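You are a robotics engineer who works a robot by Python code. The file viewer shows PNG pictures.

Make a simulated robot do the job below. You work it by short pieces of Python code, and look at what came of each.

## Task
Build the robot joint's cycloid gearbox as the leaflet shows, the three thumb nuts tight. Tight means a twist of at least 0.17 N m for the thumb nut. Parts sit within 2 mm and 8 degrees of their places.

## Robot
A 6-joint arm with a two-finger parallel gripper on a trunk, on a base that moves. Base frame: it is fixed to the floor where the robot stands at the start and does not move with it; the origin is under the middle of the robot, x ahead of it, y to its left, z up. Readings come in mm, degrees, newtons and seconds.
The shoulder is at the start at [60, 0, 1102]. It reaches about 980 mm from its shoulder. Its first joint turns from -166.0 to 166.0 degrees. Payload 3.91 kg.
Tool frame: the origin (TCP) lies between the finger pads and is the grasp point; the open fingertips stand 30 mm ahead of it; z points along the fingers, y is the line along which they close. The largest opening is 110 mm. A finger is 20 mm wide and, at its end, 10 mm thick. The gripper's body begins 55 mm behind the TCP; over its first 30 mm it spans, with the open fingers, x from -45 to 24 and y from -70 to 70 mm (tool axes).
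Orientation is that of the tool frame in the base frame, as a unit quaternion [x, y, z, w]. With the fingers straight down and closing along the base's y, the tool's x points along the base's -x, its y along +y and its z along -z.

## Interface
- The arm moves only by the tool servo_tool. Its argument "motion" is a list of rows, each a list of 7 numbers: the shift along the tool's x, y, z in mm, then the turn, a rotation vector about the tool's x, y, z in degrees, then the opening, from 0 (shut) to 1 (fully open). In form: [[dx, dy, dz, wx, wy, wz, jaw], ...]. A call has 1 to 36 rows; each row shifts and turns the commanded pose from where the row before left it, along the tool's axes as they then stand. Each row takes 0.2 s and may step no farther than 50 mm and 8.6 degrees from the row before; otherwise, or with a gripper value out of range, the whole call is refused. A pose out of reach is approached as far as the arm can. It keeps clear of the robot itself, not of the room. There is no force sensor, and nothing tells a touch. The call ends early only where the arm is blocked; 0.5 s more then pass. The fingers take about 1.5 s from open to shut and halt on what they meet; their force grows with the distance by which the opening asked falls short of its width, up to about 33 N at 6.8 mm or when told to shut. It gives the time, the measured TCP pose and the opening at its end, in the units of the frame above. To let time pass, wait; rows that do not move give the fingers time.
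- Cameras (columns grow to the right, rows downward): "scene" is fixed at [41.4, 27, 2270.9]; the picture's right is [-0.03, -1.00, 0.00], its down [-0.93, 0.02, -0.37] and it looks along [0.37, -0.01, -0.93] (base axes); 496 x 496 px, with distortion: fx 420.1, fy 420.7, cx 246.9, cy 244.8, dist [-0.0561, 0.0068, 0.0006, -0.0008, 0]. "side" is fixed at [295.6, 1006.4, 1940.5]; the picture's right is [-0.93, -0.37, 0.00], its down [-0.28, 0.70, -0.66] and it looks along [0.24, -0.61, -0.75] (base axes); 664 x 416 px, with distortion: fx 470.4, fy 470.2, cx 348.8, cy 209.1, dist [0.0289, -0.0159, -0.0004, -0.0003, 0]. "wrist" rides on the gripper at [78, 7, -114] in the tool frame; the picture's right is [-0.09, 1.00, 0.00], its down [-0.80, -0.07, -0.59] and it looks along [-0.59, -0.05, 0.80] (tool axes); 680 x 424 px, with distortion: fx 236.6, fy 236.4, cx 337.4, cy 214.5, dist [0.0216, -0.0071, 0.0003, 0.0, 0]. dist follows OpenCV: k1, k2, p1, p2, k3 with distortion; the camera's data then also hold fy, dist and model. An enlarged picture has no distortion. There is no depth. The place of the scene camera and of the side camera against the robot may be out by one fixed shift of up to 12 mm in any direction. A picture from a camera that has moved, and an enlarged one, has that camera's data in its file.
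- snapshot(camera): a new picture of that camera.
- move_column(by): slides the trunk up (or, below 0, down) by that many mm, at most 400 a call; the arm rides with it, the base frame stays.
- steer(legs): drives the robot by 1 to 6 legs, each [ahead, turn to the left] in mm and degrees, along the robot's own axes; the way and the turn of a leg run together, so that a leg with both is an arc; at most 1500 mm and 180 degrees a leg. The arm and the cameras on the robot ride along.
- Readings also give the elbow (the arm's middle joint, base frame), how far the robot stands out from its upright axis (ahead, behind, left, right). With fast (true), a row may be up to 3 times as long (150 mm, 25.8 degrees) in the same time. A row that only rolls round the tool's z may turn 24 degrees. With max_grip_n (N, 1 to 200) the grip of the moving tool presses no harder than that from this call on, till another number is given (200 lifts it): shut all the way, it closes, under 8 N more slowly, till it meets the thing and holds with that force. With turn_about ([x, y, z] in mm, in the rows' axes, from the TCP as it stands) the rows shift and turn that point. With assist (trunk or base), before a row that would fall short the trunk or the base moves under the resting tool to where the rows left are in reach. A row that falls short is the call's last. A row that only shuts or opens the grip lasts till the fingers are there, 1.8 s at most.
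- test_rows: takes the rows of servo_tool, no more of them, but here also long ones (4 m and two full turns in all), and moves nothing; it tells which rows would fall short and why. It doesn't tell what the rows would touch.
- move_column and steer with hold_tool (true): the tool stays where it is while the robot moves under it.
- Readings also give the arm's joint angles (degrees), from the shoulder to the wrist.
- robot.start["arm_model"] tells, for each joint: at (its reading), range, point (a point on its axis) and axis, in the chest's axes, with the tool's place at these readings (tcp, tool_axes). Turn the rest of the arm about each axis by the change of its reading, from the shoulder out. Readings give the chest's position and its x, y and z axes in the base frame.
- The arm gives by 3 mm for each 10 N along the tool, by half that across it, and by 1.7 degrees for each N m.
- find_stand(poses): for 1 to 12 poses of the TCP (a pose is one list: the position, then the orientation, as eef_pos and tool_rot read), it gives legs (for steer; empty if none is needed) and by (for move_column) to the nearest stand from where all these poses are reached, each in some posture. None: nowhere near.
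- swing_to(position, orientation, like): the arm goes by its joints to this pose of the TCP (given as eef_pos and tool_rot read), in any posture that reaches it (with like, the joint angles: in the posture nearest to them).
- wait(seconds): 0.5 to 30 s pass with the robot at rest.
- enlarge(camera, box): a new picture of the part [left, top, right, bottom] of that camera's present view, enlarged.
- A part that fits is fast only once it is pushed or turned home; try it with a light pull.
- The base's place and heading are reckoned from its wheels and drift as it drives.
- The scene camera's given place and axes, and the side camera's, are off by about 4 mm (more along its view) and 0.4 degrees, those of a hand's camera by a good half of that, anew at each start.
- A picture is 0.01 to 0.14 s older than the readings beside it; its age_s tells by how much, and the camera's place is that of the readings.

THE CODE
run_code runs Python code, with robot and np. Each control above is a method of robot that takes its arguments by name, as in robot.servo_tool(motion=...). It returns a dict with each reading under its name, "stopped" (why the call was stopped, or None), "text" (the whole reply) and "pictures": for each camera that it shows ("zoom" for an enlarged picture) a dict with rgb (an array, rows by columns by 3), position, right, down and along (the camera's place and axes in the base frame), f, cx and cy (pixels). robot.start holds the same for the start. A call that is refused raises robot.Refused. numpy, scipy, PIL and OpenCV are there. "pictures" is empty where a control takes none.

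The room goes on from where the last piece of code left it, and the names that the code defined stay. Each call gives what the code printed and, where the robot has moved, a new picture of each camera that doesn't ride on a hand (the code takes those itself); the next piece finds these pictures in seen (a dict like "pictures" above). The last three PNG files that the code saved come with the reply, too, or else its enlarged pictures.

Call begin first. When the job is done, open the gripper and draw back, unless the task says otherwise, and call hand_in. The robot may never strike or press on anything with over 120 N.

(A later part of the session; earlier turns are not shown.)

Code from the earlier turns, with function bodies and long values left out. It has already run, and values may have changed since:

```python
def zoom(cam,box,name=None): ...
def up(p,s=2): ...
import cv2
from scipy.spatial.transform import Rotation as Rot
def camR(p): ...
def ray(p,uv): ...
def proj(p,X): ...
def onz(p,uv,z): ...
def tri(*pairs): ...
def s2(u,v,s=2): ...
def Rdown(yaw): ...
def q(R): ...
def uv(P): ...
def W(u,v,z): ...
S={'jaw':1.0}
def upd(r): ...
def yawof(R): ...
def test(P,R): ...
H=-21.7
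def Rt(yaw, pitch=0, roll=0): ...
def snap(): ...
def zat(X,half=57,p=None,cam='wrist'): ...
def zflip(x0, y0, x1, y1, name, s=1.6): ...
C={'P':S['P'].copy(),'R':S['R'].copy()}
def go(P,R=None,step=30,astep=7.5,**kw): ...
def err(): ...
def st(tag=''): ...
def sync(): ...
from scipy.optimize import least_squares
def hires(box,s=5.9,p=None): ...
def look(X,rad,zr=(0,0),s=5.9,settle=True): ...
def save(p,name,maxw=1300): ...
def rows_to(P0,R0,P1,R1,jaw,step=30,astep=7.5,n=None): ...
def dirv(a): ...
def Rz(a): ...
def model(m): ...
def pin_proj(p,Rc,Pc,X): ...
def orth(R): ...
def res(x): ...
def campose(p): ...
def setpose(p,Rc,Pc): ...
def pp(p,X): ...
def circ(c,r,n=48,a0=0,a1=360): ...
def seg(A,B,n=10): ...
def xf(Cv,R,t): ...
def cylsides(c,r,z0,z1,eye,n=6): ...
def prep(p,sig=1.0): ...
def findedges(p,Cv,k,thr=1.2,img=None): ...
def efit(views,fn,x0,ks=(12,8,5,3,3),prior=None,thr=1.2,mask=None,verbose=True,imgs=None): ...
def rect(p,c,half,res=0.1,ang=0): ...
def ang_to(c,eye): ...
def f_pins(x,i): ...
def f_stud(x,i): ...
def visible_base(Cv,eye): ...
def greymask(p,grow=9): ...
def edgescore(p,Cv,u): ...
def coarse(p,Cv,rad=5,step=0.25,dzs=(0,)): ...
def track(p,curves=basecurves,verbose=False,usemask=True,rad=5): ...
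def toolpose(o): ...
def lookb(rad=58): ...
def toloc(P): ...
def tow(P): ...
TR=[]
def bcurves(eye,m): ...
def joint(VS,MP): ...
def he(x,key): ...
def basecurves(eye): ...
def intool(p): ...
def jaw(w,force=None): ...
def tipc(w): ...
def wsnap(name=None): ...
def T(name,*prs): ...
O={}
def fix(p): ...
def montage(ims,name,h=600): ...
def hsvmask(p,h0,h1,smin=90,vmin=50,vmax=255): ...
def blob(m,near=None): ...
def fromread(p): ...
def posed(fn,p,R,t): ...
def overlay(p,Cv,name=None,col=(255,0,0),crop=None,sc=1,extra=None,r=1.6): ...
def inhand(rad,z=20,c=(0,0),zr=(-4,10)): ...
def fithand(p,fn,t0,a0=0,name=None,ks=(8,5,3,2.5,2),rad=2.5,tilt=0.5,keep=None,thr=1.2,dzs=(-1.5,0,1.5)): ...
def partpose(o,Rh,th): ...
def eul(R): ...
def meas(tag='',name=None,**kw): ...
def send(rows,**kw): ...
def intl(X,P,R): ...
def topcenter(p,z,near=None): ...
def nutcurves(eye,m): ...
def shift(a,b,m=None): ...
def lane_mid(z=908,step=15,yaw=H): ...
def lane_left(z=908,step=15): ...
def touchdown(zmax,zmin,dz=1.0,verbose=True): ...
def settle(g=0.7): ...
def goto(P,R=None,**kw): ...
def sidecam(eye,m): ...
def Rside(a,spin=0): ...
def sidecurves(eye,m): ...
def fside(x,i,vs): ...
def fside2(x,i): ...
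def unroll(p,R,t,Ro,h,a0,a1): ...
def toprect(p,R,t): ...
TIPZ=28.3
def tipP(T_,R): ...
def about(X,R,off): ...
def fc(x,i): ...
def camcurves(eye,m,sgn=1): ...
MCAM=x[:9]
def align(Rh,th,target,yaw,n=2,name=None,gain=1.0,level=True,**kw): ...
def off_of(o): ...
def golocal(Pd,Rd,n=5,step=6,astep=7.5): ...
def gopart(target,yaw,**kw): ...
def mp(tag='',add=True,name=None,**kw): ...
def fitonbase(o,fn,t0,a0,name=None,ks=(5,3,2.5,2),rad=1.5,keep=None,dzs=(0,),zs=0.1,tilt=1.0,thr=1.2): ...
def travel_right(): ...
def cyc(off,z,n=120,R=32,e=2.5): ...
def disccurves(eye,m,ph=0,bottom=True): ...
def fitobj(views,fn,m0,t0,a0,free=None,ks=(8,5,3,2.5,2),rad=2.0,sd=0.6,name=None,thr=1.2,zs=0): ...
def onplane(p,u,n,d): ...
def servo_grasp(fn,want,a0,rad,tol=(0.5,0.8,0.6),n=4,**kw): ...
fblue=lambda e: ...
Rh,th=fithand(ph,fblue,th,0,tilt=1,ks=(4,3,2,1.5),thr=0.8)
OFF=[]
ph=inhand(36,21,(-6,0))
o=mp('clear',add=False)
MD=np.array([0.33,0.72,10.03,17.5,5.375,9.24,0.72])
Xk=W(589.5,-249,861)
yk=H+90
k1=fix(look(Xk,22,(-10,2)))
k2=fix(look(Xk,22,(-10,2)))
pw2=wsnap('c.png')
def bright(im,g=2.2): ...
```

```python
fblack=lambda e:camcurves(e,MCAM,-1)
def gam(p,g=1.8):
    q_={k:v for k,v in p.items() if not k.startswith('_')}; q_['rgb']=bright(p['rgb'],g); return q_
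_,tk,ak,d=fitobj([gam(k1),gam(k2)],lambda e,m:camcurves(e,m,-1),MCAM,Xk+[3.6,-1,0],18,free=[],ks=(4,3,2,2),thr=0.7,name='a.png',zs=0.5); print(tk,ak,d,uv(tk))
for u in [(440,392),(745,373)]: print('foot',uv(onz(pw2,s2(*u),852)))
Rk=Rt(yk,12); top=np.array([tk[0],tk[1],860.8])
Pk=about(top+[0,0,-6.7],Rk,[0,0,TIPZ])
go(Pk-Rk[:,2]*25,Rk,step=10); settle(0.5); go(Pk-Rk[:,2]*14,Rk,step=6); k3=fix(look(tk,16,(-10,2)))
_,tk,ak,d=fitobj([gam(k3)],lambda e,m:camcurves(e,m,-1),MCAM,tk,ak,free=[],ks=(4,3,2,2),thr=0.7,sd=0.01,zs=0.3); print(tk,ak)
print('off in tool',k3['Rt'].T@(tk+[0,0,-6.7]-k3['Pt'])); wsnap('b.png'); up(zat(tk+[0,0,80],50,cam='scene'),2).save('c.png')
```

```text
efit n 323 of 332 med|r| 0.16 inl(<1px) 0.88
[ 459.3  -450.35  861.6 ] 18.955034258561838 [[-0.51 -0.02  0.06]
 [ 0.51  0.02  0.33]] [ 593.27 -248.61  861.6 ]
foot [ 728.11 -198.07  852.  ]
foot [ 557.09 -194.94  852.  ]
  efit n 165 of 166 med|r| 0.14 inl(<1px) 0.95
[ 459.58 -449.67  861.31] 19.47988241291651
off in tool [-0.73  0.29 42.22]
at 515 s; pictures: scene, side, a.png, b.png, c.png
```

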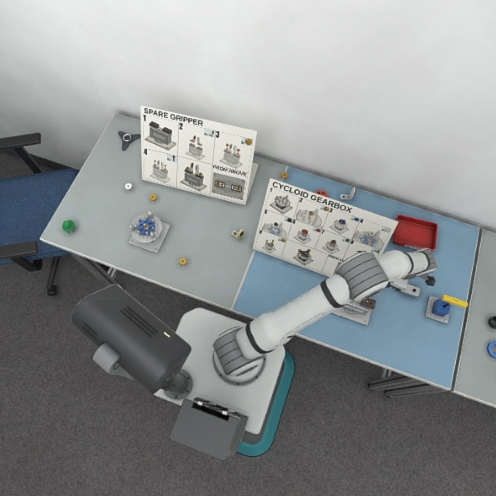

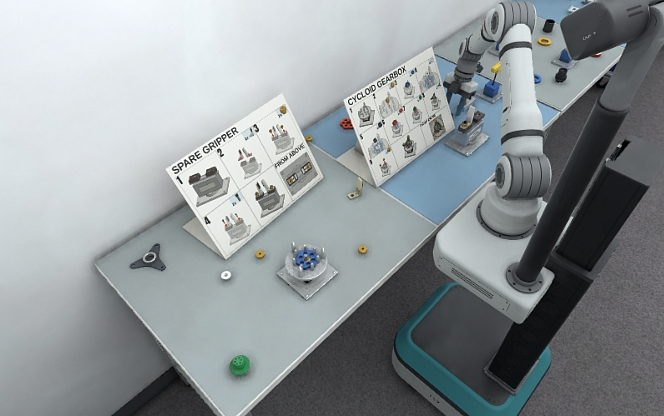

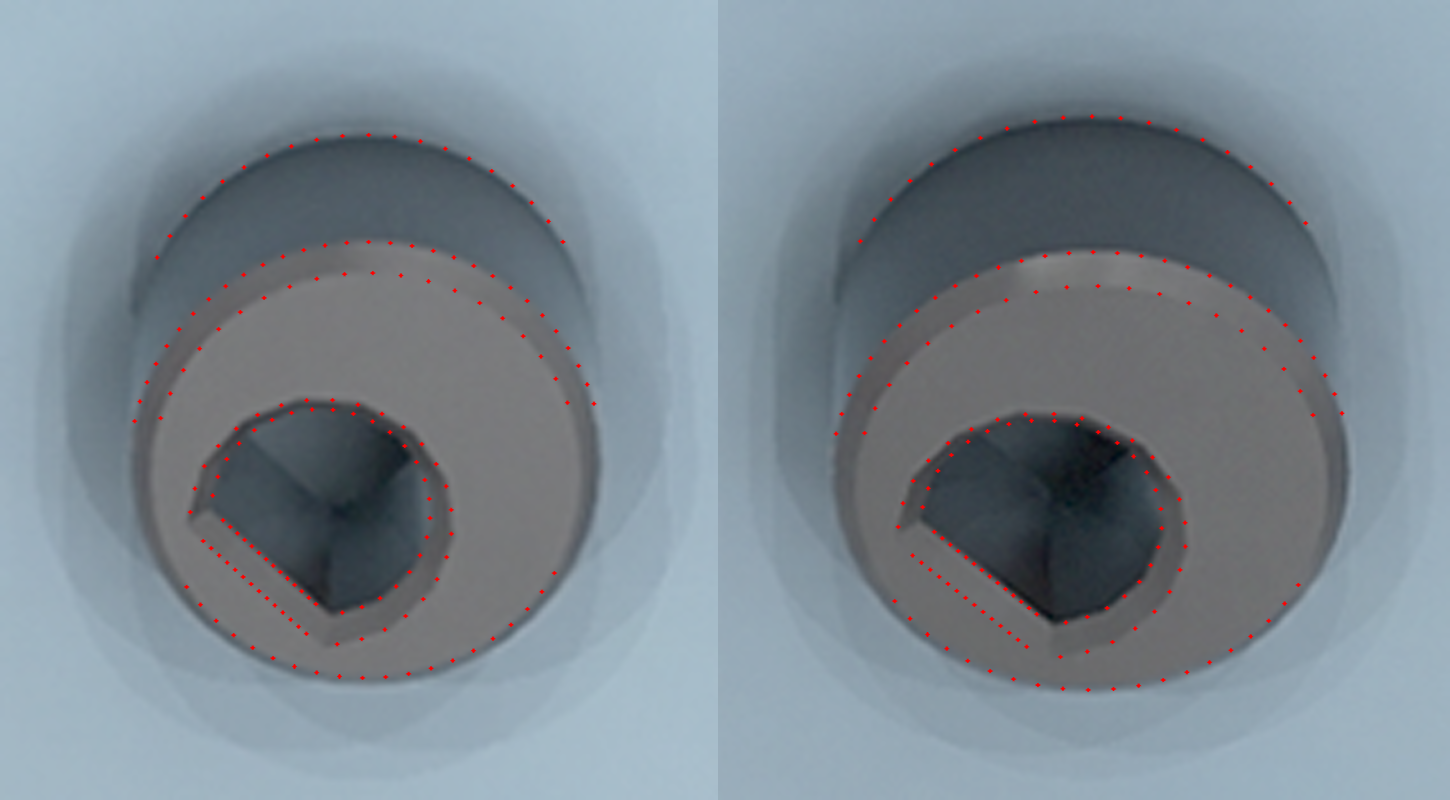

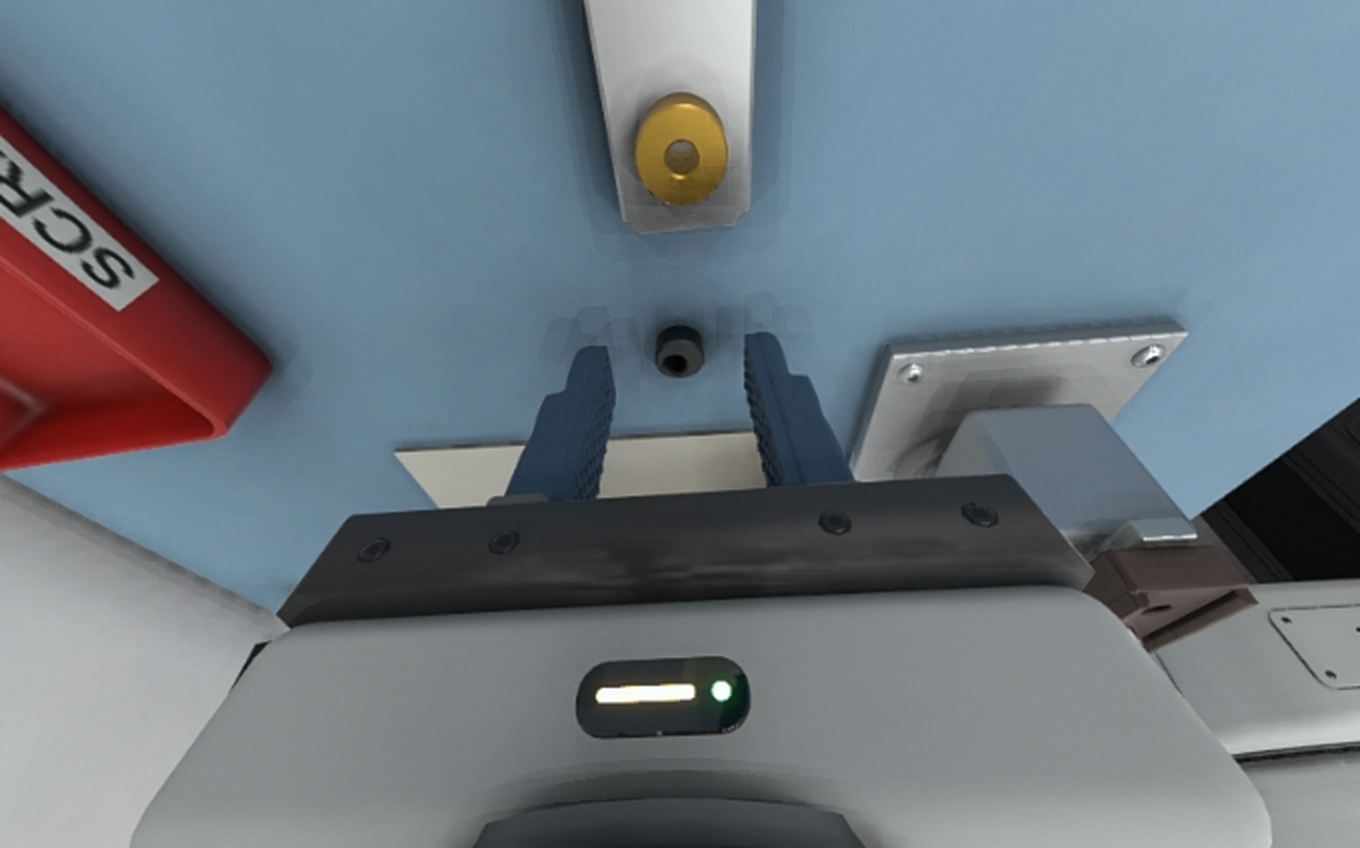

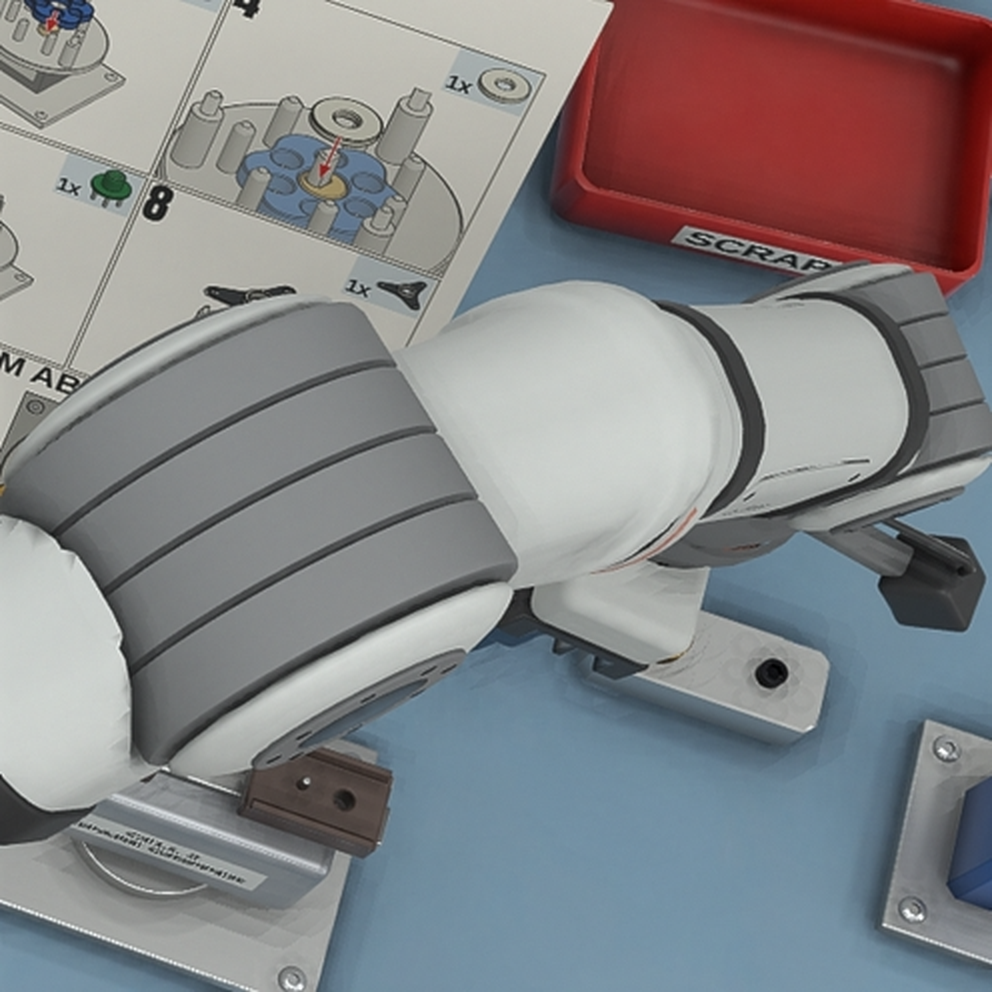

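```python
go(C['P']+C['R']@np.array([-0.6,0.3,13.7]),step=5); st(); zpick=S['P'][2]
print(jaw(0,force=200)); go(C['P']+[0,0,4],step=2); a=inhand(16); upd(robot.wait(seconds=2)); b=inhand(16); print(S['w'])
go(C['P']-C['R'][:,2]*25,step=6); go(W(600,-290,952),step=8); print(S['w'])
go(W(620,-310,952),Rt(H),step=10,astep=5)
go(W(600,-315,930),Rt(H),step=10); go(W(440,-315,925),Rt(H),step=12); go(W(380,-310,905),Rt(H),step=12); lane_left(905,12)
go(W(400,350,905),Rt(H+45),step=12); goto(W(400,350,897),Rt(H+45,12),step=8,astep=4); st()
c=inhand(16); montage([gam(a),gam(b),gam(c)],'a.png')
print(zpick); zt=touchdown(zpick+4,zpick-5); print(zt)
```

```text
C [457.04, -455.22, 882.2] uv [594.0, -256.0, 882.0] yaw 68.30 err [0.2, -1.9, 0.0] [-0.02, -0.47, -0.39] w 43.9 j [44.9, 49.8, 0.0, 88.1, 11.6, 51.1, -141.9] 
16.9
16.9
16.9
 C [500.84, 176.9, 897.88] uv [400.0, 349.0, 899.0] yaw 23.26 err [-0.3, -0.6, 1.3] [-0.58, 0.76, -0.11] w 16.9 j [-41.9, 22.6, 0.0, 146.8, 5.9, 0.2, -8.2] 
882.2
   z 885.2 [503.2 174.6 885.8] 0
   z 884.2 [502.5 177.4 884.3] 0
   z 883.2 [502.4 175.9 884.6] 0
   z 882.2 [502.8 176.8 882.2] 0
   z 881.2 [502.7 176.8 882.1] 1
   z 880.2 [502.7 176.7 882. ] 2
882.2
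at 557 s; pictures: scene, side, a.png
```

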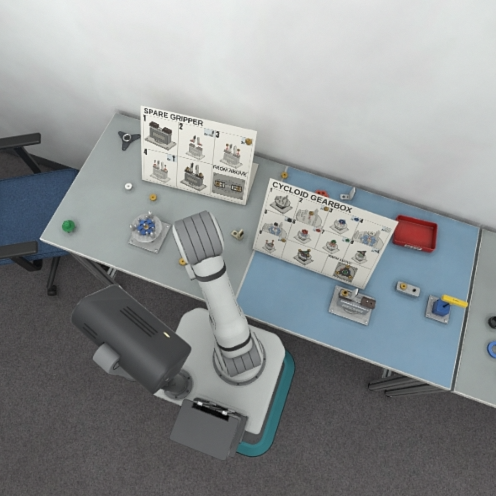

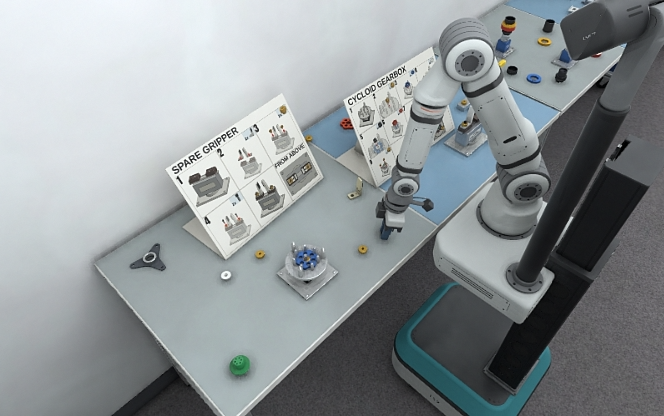

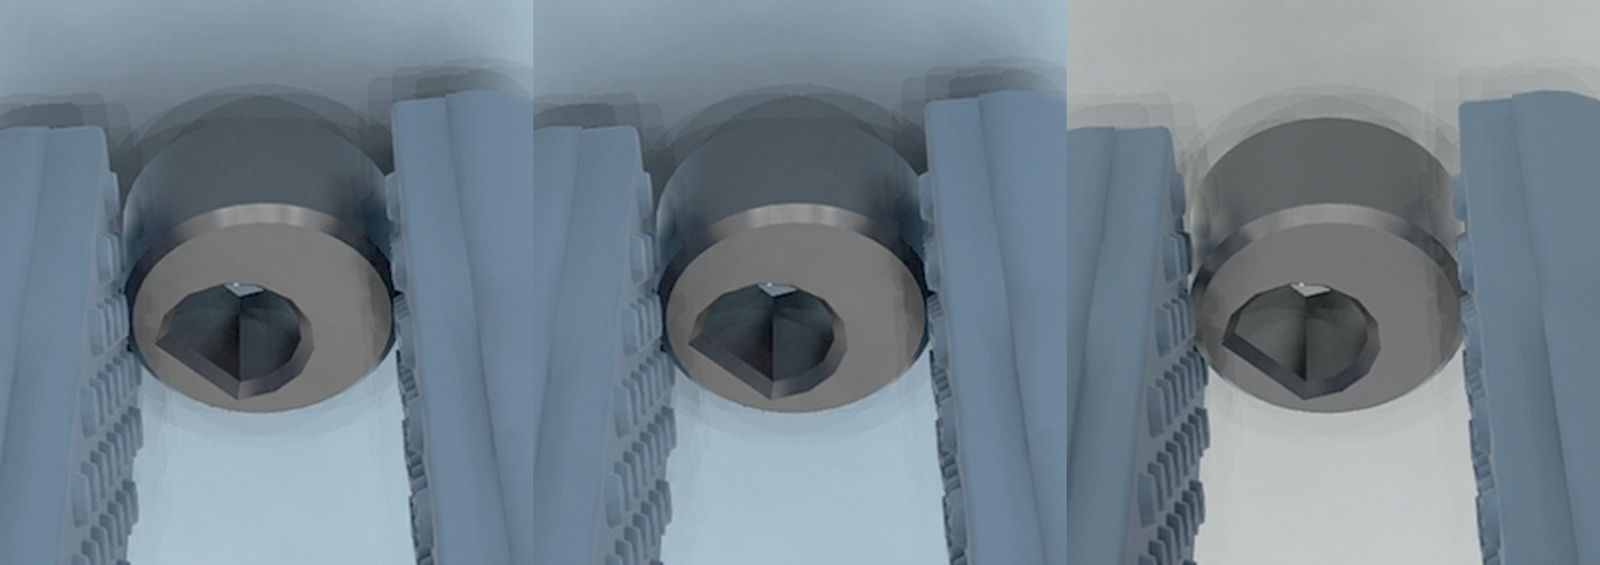

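```python
jaw(44); O['black']=S['P']+S['R']@np.array([0,0,22.]); print(O['black'])
go(W(420,365,925),Rt(H+45,0),step=8,astep=3); go(W(460,330,1100),Rt(H+20)); go(W(500,130,1150),Rt(H))
r=upd(robot.move_column(by=80)); print(r['text']); sync(); S['jaw']=1
goto(W(640,100,1215),Rt(H)); st(); pr1=wsnap()
goto(W(800,100,1200),Rt(H)); st(); pr2=wsnap('a.png')
goto(W(800,60,1200),Rt(H+80)); st(); pr3=wsnap('b.png')
```

```text
[504.66 177.83 861.05]
time: 565.8
eef_pos: [519.4, -61.7, 1228.9]
tool_rot: [0.186, 0.983, -0.008, -0.007]
width: 43.4
joint angles: [-1.4, -3.9, 0.0, 123.6, -1.1, 60.9, 2.4]
elbow: [200.8, 54.9, 1581.9]
trunk travel left (down, up): [-607.0, 3.0]
robot x, y, heading: [135.1, 83.0, -21.0]
stands out: [455.0, 260.0, 263.0, 263.0]
chest position: [137.2, 78.6, 1182.6]
chest axes: [[0.9336, -0.3582, 0.0], [0.3582, 0.9336, -0.0001], [0.0, 0.0001, 1.0]]
 C [631.93, -143.67, 1215.24] uv [641.0, 100.0, 1216.0] yaw -21.92 err [0.5, 0.1, 0.4] [0.0, 0.0, -0.34] w 109.8 j [3.5, 14.8, 0.0, 103.0, 0.0, 62.3, -2.3] 
 C [780.21, -202.69, 1200.12] uv [800.0, 100.0, 1200.0] yaw -21.69 err [-0.1, 0.3, 0.2] [0.04, -0.15, 0.01] w 109.8 j [3.0, 38.1, 0.0, 68.5, 0.2, 73.2, -2.3] 
 C [764.73, -239.59, 1199.72] uv [798.0, 60.0, 1199.0] yaw 58.24 err [-1.1, 0.7, -0.4] [0.09, -0.03, -0.09] w 109.8 j [6.5, 38.5, 0.0, 67.8, 0.2, 73.8, -85.7]
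at 577 s; pictures: scene, side, a.png, b.png
```

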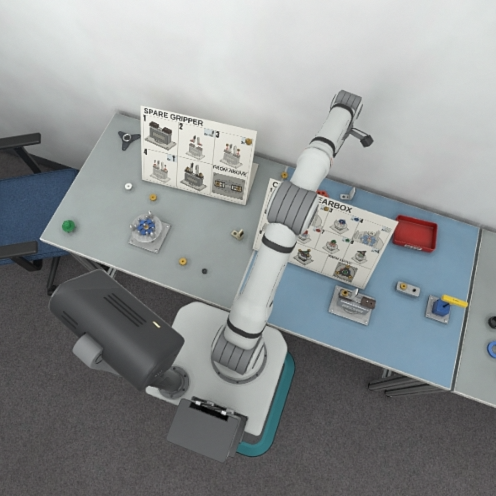

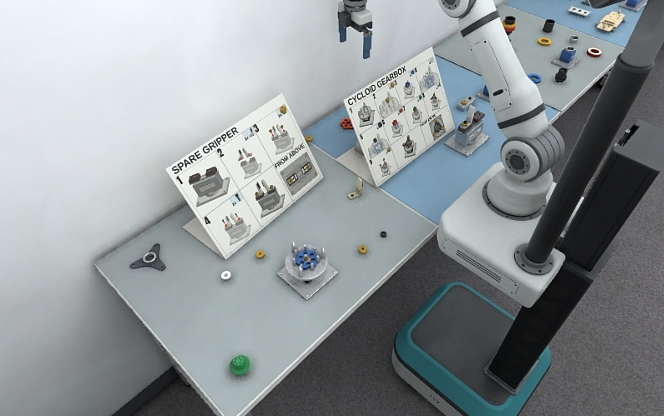

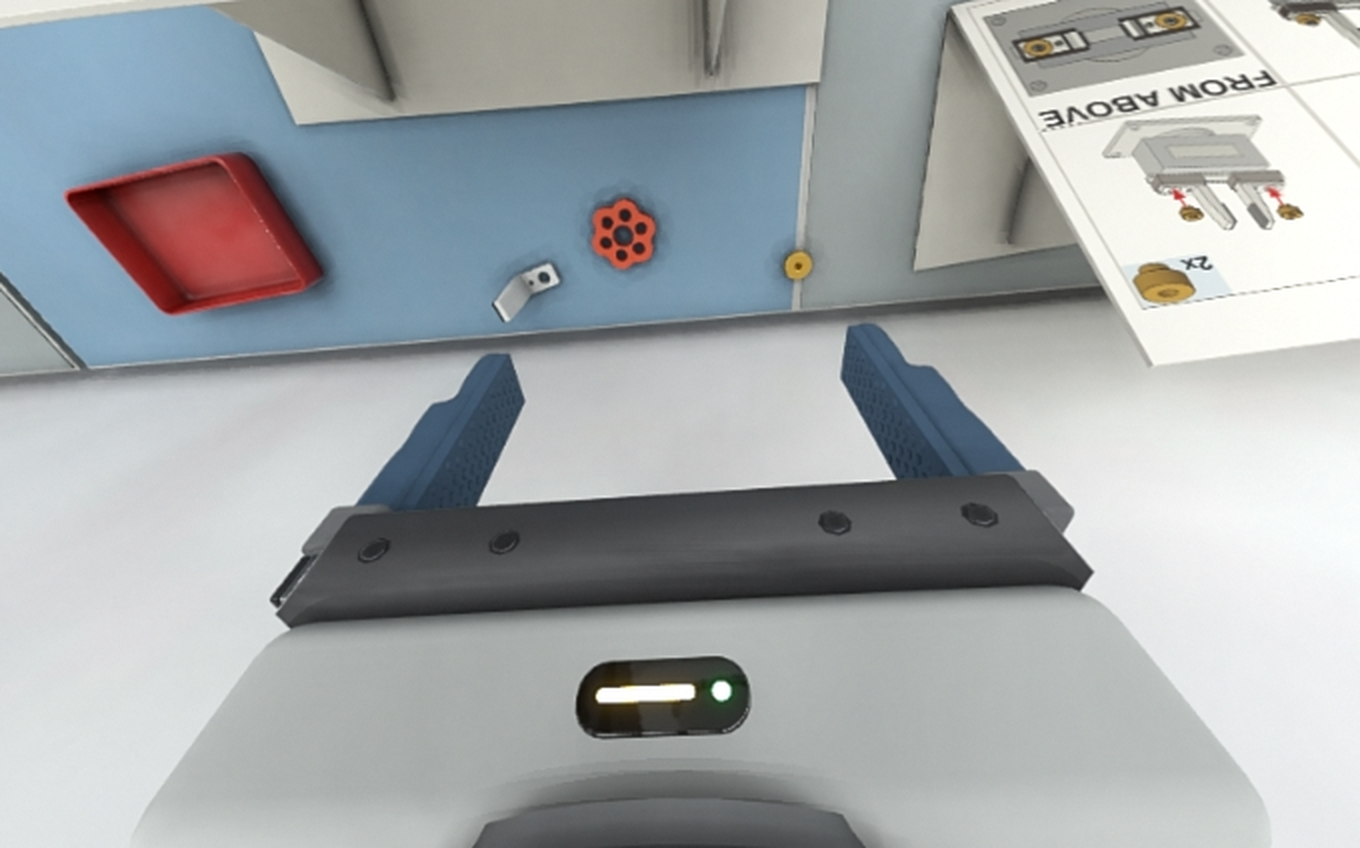

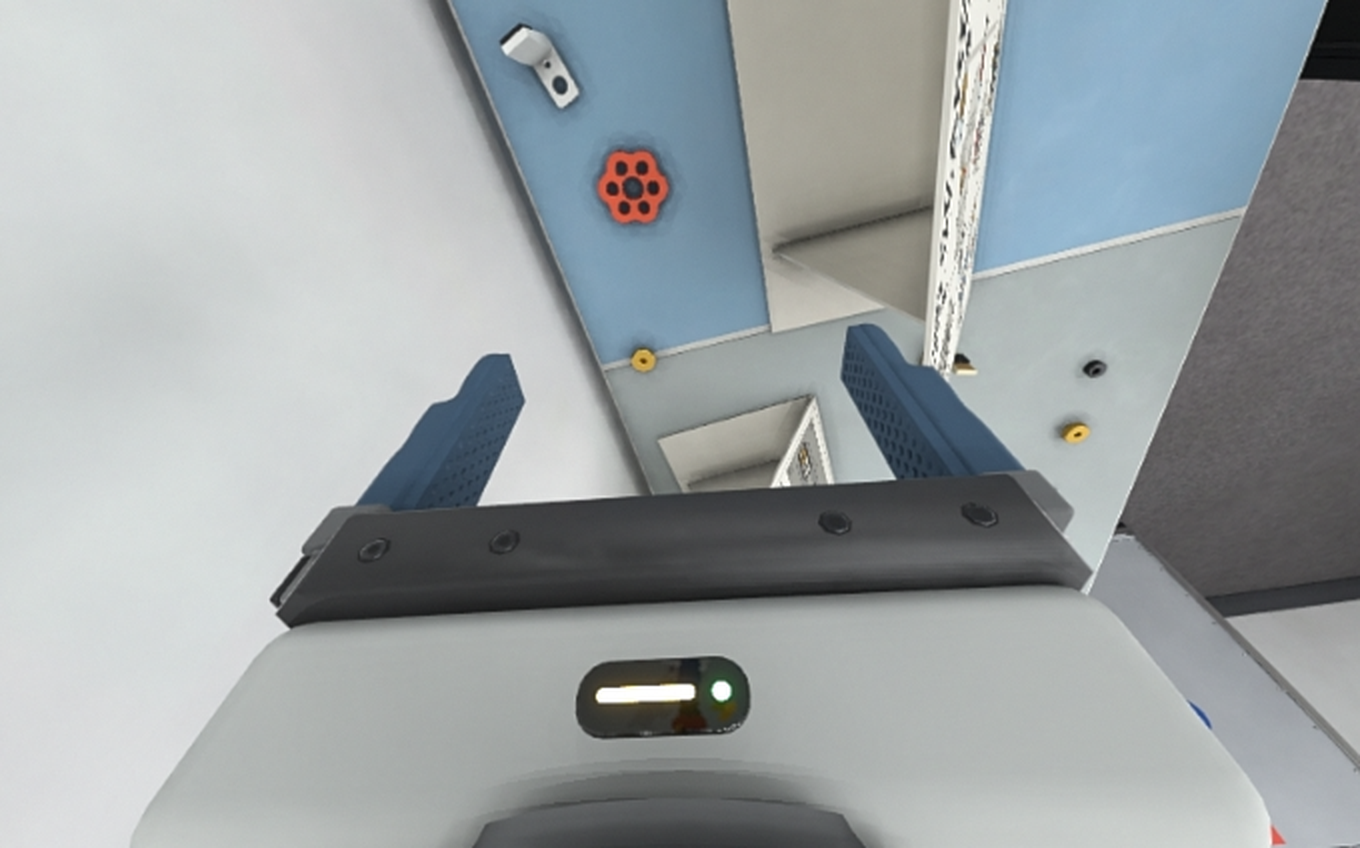

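```python
O['red']=T('red',(pr2,(623,235)),(pr3,(632,188)))
O['nutB']=T('nutB',(pr2,(798,266)),(pr3,(643,360)))
T('finger hole',(pr2,(543,277)),(pr3,(560,85))); T('finger top',(pr2,(501,312)),(pr3,(514,35)))
T('back edge seam',(pr2,(796,309)),(pr3,(604,371)))
print('G top',uv(onz(pr2,s2(1152,366),1115)),'C top',uv(onz(pr3,s2(947,20),1115)),uv(onz(pr3,s2(922,372),1115)),uv(onz(pr2,s2(210,5),1115)))
print('G foot',uv(onz(pr2,s2(914,270),852)),uv(onz(pr2,s2(950,8),852)))
AM=robot.start['arm_model']
def fk(j):
    pts=[np.array(p_,float) for p_ in AM['point']]+[np.array(AM['tcp'],float)]; ax=[np.array(a_,float) for a_ in AM['axis']]
    for i in range(7):
        if np.linalg.norm(ax[i])<0.5: continue
        R=Rot.from_rotvec(ax[i]/np.linalg.norm(ax[i])*np.radians(j[i]-AM['at'][i])).as_matrix()
        for k in range(i+1,8): pts[k]=pts[i]+R@(pts[k]-pts[i])
        for k in range(i+1,7): ax[k]=R@ax[k]
    Cc=np.array(S['r']['chest axes']).T; return [Cc@p_+S['r']['chest position'] for p_ in pts],[Cc@a_ for a_ in ax]
print(fk(S['j'])[0][-1],S['P'])
def ikdown(P):
    s=least_squares(lambda x:fk([x[0],x[1],0,x[2],0,180-x[1]-x[2],0])[0][-1]-P,[0,40,70]); return [s.x[0],s.x[1],0,s.x[2],0,180-s.x[1]-s.x[2],0],s.cost
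def clearance(j):
    pts,ax=fk(j); A,B=pts[4],pts[5]; L=np.array([A+(B-A)*t for t in np.linspace(-0.4,1,60)])
    E=np.array([W(695,v,1116) for v in np.linspace(-197,225,80)]); G=np.array([W(852+(v-318)*-0.08,v,1116) for v in np.linspace(318,720,60)])
    return np.linalg.norm(L[:,None]-E[None],axis=2).min(),np.linalg.norm(L[:,None]-G[None],axis=2).min()
for n in ('red','nutB'):
    j,c=ikdown(np.r_[O[n][:2],881]); print(n,np.round(j,1),c,clearance(j))
up(zoom('scene',[285,85,385,205]),1.6).save('a.png')
zz=zoom('scene',[285,85,385,205]); pts,ax=fk(S['j']); print([pp(zz,p_)[0]*1.6 for p_ in pts[4:7]], [ (p_-zz['position'])@zz['along']/zz['f']/1.6 for p_ in pts[4:7]])
```

```text
red [ 794.71 -261.03  854.45] uv [834.91  51.31 854.45] [0.5, 0.5]
nutB [ 893.68 -125.59  856.18] uv [876.78 213.74 856.18] [1.28, 1.28]
finger hole [ 792.77 -349.22  857.37] uv [865.71 -31.34 857.37] [0.57, 0.57]
finger top [ 790.41 -379.41  912.12] uv [874.68 -60.28 912.12] [1.9, 1.9]
back edge seam [ 936.04 -140.57  854.89] uv [921.68 215.49 854.89] [0.27, 0.27]
G top [ 853.13  324.12 1115.  ] C top [ 692.34   -4.59 1115.  ] [ 694.78  125.56 1115.  ] [ 692.68  -33.7  1115.  ]
G foot [893.82 327.49 852.  ] [702.31 312.33 852.  ]
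[ 765.02 -239.68 1199.56] [ 763.7 -238.9 1199.3]
red [ 6.9 66.4  0.  66.   0.  47.5  0. ] 7.743347574033997e-23 (np.float64(72.77172146473532), np.float64(267.49989670684914))
nutB [-6.4 73.6  0.  49.9  0.  56.4  0. ] 3.4028304007613565e-26 (np.float64(76.18031673090778), np.float64(108.29621445390444))
[array([238.31, 515.12]), array([450.4 , 142.96]), array([413.42, 256.69])] [np.float64(0.34073415903350374), np.float64(0.3942101178200842), np.float64(0.41806635056743124)]
at 577 s; pictures: a.png
```

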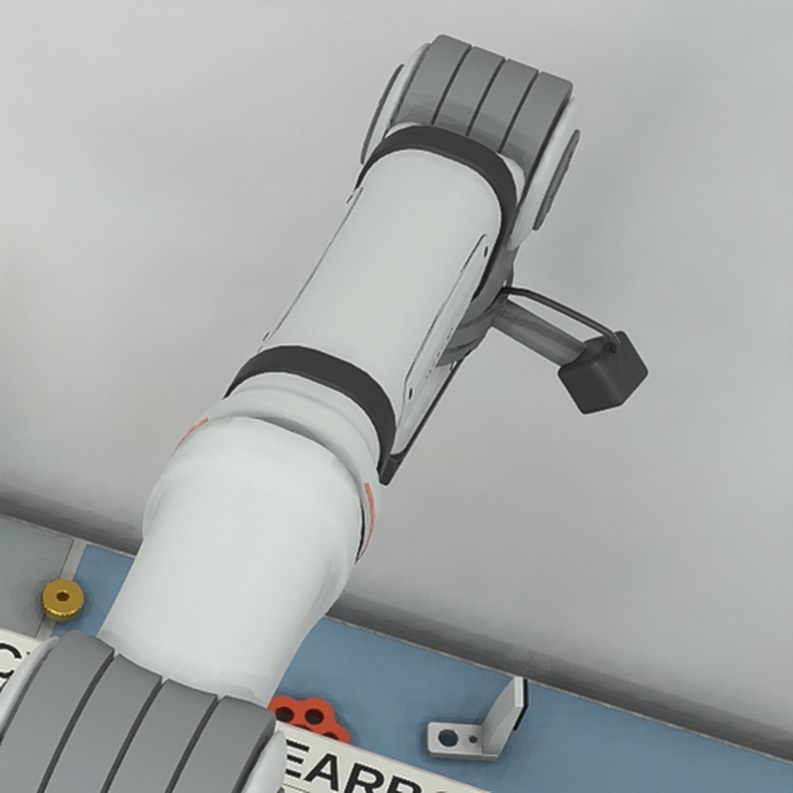

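```python
Xr=np.array([794.7,-261,860.5]); jaw(80)
go([Xr[0],Xr[1],1200],Rt(H-30)); go([Xr[0],Xr[1],1050],step=20); st(); print(clearance(S['j']))
goto([Xr[0],Xr[1],960],Rt(H-30),step=15); st(); r1=fix(look(Xr,42,(-8,4)))
X=onz(r1,blob(hsvmask(r1,172,10,120,80))[0],859); print(X)
fredm=lambda e,m:disccurves(e,m,30)
save(rect(r1,[X[0],X[1],860.5],38,0.1),'a.png'); up(zat(W(720,50,1080),70,cam='side'),1.5).save('b.png')
```

```text
C [794.7, -261.0, 1050.0] uv [835.0, 48.0, 1050.0] yaw -51.70 err [-1.1, -3.0, -0.4] [-0.26, -0.0, -0.1] w 80.0 j [7.0, 52.0, 0.0, 66.6, -0.2, 61.3, 23.9] 
(np.float64(189.87181138294312), np.float64(302.69809977166705))
 C [794.86, -261.04, 959.64] uv [835.0, 51.0, 959.0] yaw -51.74 err [0.2, -0.1, -0.5] [0.18, 0.06, -0.06] w 80.0 j [6.9, 59.1, 0.0, 67.6, 0.3, 53.3, 23.7] 
[ 792.3 -260.4  859. ]
at 588 s; pictures: scene, side, a.png, b.png
```

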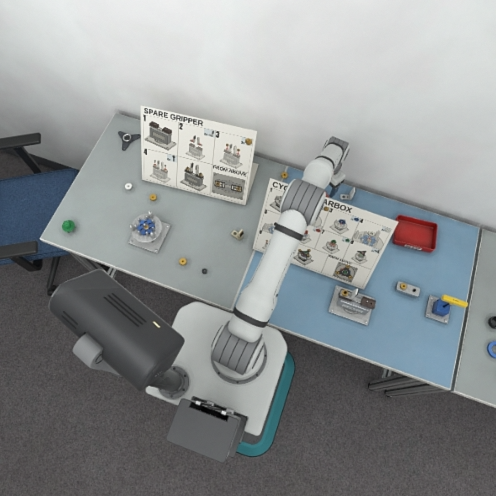

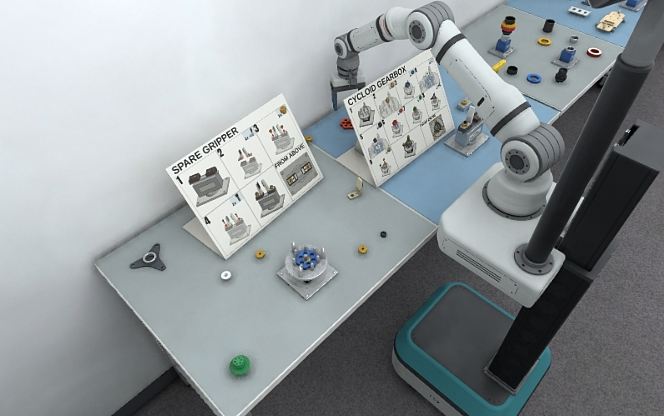

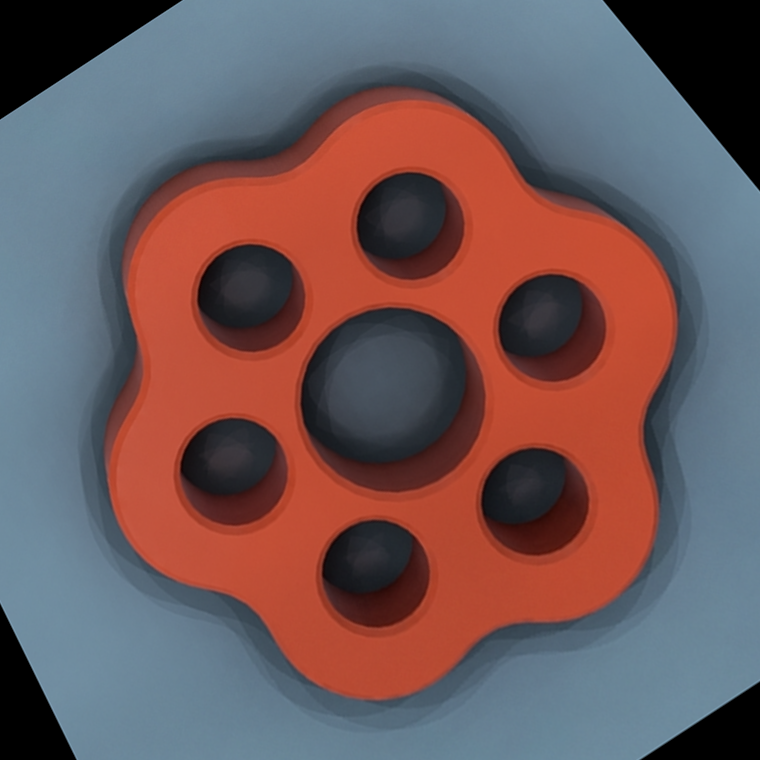

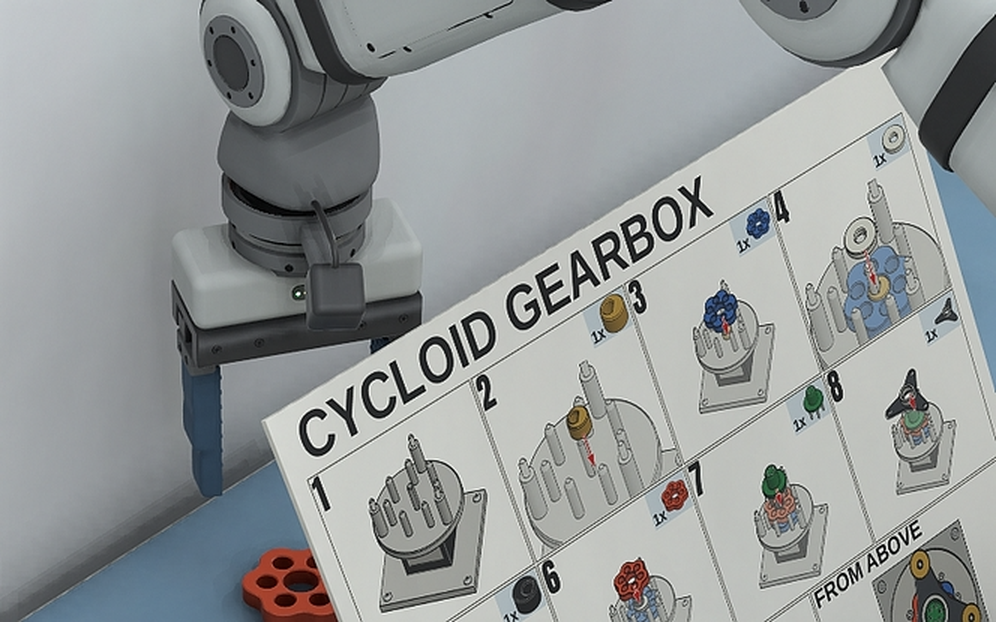

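```python
_,tr,ar,d=fitobj([r1],fredm,MD,[X[0]+1.2,X[1]-1.7,860.5],24.5,free=[],sd=0.01,rad=2,ks=(4,3,2,1.5),thr=0.8,name='a.png'); print(tr,ar)
fred=lambda e:disccurves(e,MD,30)
go([tr[0],tr[1],905],Rt(ar-90),step=10); st(); print(clearance(S['j']))
go([tr[0],tr[1],tr[2]+23],step=6)
R_,t_=servo_grasp(fred,[0,-0.25,20.8],30,36,tol=(1,1,0.7)); st(); print(clearance(S['j']))
print(jaw(0,force=200)); zpick=S['P'][2]; go(C['P']+[0,0,4],step=2)
ph=inhand(36,21); Rh,th=fithand(ph,fred,t_,30,tilt=1,ks=(4,3,2,1.5),thr=0.8)
go(C['P']+[0,0,10],step=8); upd(robot.wait(seconds=2))
ph=inhand(36,21); Rh,th=fithand(ph,fred,t_,30,tilt=1,ks=(4,3,2,1.5),thr=0.8)
go([C['P'][0],C['P'][1],1175],step=12); st()
```

```text
efit n 358 of 357 med|r| 0.07 inl(<1px) 0.99
[ 793.72 -262.55  860.71] 24.31828519190004
 C [793.72, -262.55, 905.0] uv [836.0, 50.0, 903.0] yaw -65.68 err [1.2, 0.1, -2.1] [-0.12, -0.19, 0.18] w 80.0 j [7.0, 64.4, 0.0, 66.4, 0.0, 49.1, 37.5] 
(np.float64(86.88486905935018), np.float64(268.62140180511074))
  efit n 339 of 347 med|r| 0.12 inl(<1px) 0.99
  in hand t [ 2.16 -1.1  21.65] rot [-0.01 -0.13 29.74]
  efit n 342 of 347 med|r| 0.12 inl(<1px) 0.99
  in hand t [ 0.52  0.15 20.33] rot [-0.01 -0.14 29.74]
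 C [792.39, -261.26, 883.03] uv [834.0, 49.0, 882.0] yaw -65.68 err [0.4, -1.5, -1.4] [-0.12, -0.19, 0.18] w 80.0 j [7.1, 66.4, 0.0, 66.1, 0.0, 47.5, 37.4] 
(np.float64(72.52142659857523), np.float64(270.0576613865894))
58.6
  efit n 348 of 347 med|r| 0.13 inl(<1px) 0.98
  in hand t [ 0.73 -0.32 20.76] rot [-0.07 -0.11 29.72]
  efit n 345 of 347 med|r| 0.13 inl(<1px) 0.99
  in hand t [ 0.72 -0.32 20.77] rot [-0.08 -0.1  29.72]
 C [792.39, -261.26, 1175.0] uv [833.0, 51.0, 1174.0] yaw -65.68 err [0.6, 0.2, -1.4] [-0.16, -0.03, 0.18] w 58.6 j [7.0, 45.5, 0.0, 59.2, -0.1, 75.2, 37.6]
at 604 s; pictures: scene, side, a.png
```

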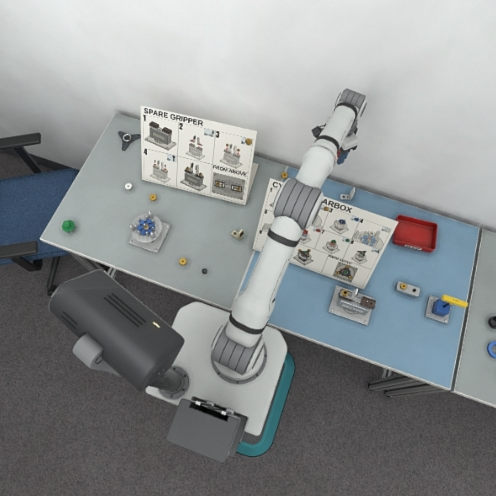

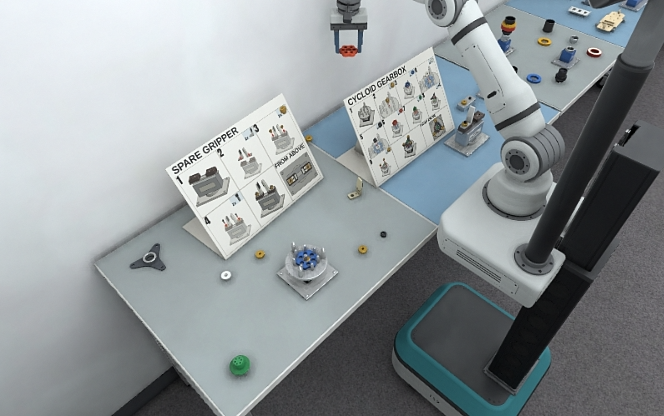

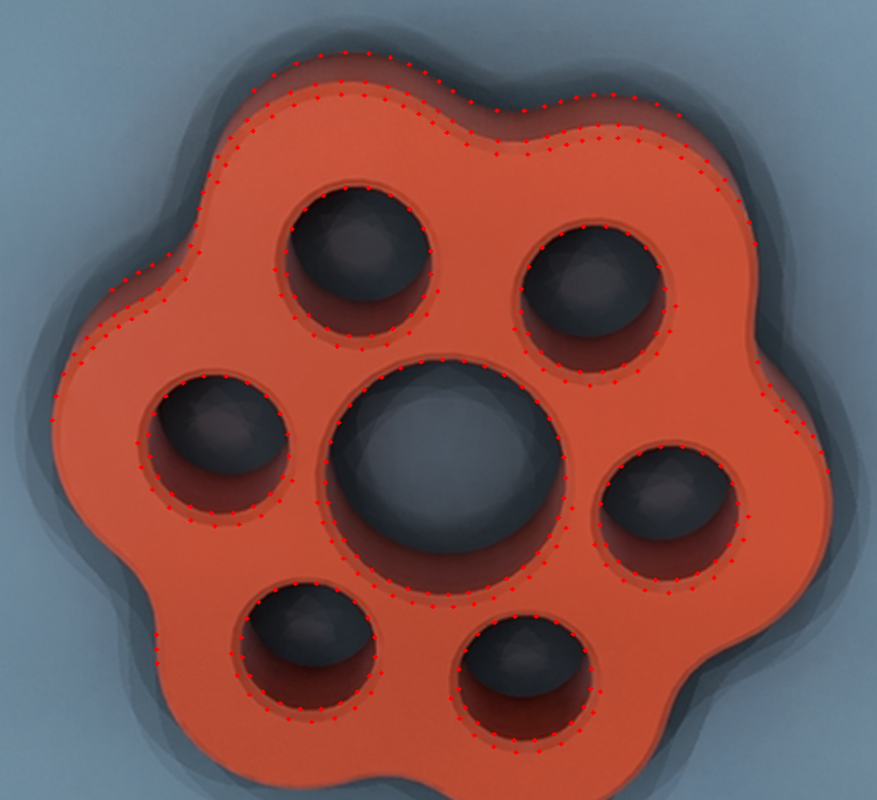

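```python
go(W(610,100,1175),Rt(H-20),step=15); go(W(500,250,1050),Rt(H),step=15); goto(W(490,385,905),Rt(H+30),step=15); st()
zt=touchdown(zpick+3.5,zpick-5); print(zt); O['red']=S['P']+[0,0,-21]
jaw(80); go(C['P']+[0,0,60],step=12); go(W(520,300,1100),Rt(H)); go(W(600,215,1180)); jaw(46); go(W(780,205,1175))
Xn=np.array([892.5,-125.8,863.3])
go(W(840,205,1160),Rt(H)); goto(W(866,208,1000),Rt(H),step=15); st(); print(clearance(S['j']))
n1=fix(look(Xn,24,(-10,3))); wsnap('b.png'); save(cv2.resize(n1['rgb'],None,fx=3,fy=3,interpolation=cv2.INTER_CUBIC),'a.png'); up(zat(W(870,210,1050),70,cam='scene'),2).save('c.png')
```

```text
C [597.58, 176.92, 904.76] uv [490.0, 386.0, 904.0] yaw 8.28 err [-0.1, 0.6, -0.4] [-0.0, 0.0, -0.02] w 58.6 j [-37.4, 41.3, 0.0, 124.1, -0.2, 14.5, 8.4] 
   z 883.7 [597.7 176.9 882. ] 0
   z 882.7 [598.2 175.8 881.6] 0
   z 881.7 [598.4 175.8 881.5] 1
   z 880.7 [598.4 175.8 881.5] 2
882.7
 C [881.56, -126.2, 1000.08] uv [865.0, 210.0, 1000.0] yaw -21.69 err [0.0, 1.1, 0.1] [-0.22, -0.03, 0.01] w 45.8 j [-6.2, 60.8, 0.0, 56.9, -0.4, 62.1, 7.0] 
(np.float64(159.9086570511405), np.float64(141.4166599692635))
at 635 s; pictures: scene, side, b.png, a.png, c.png
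```

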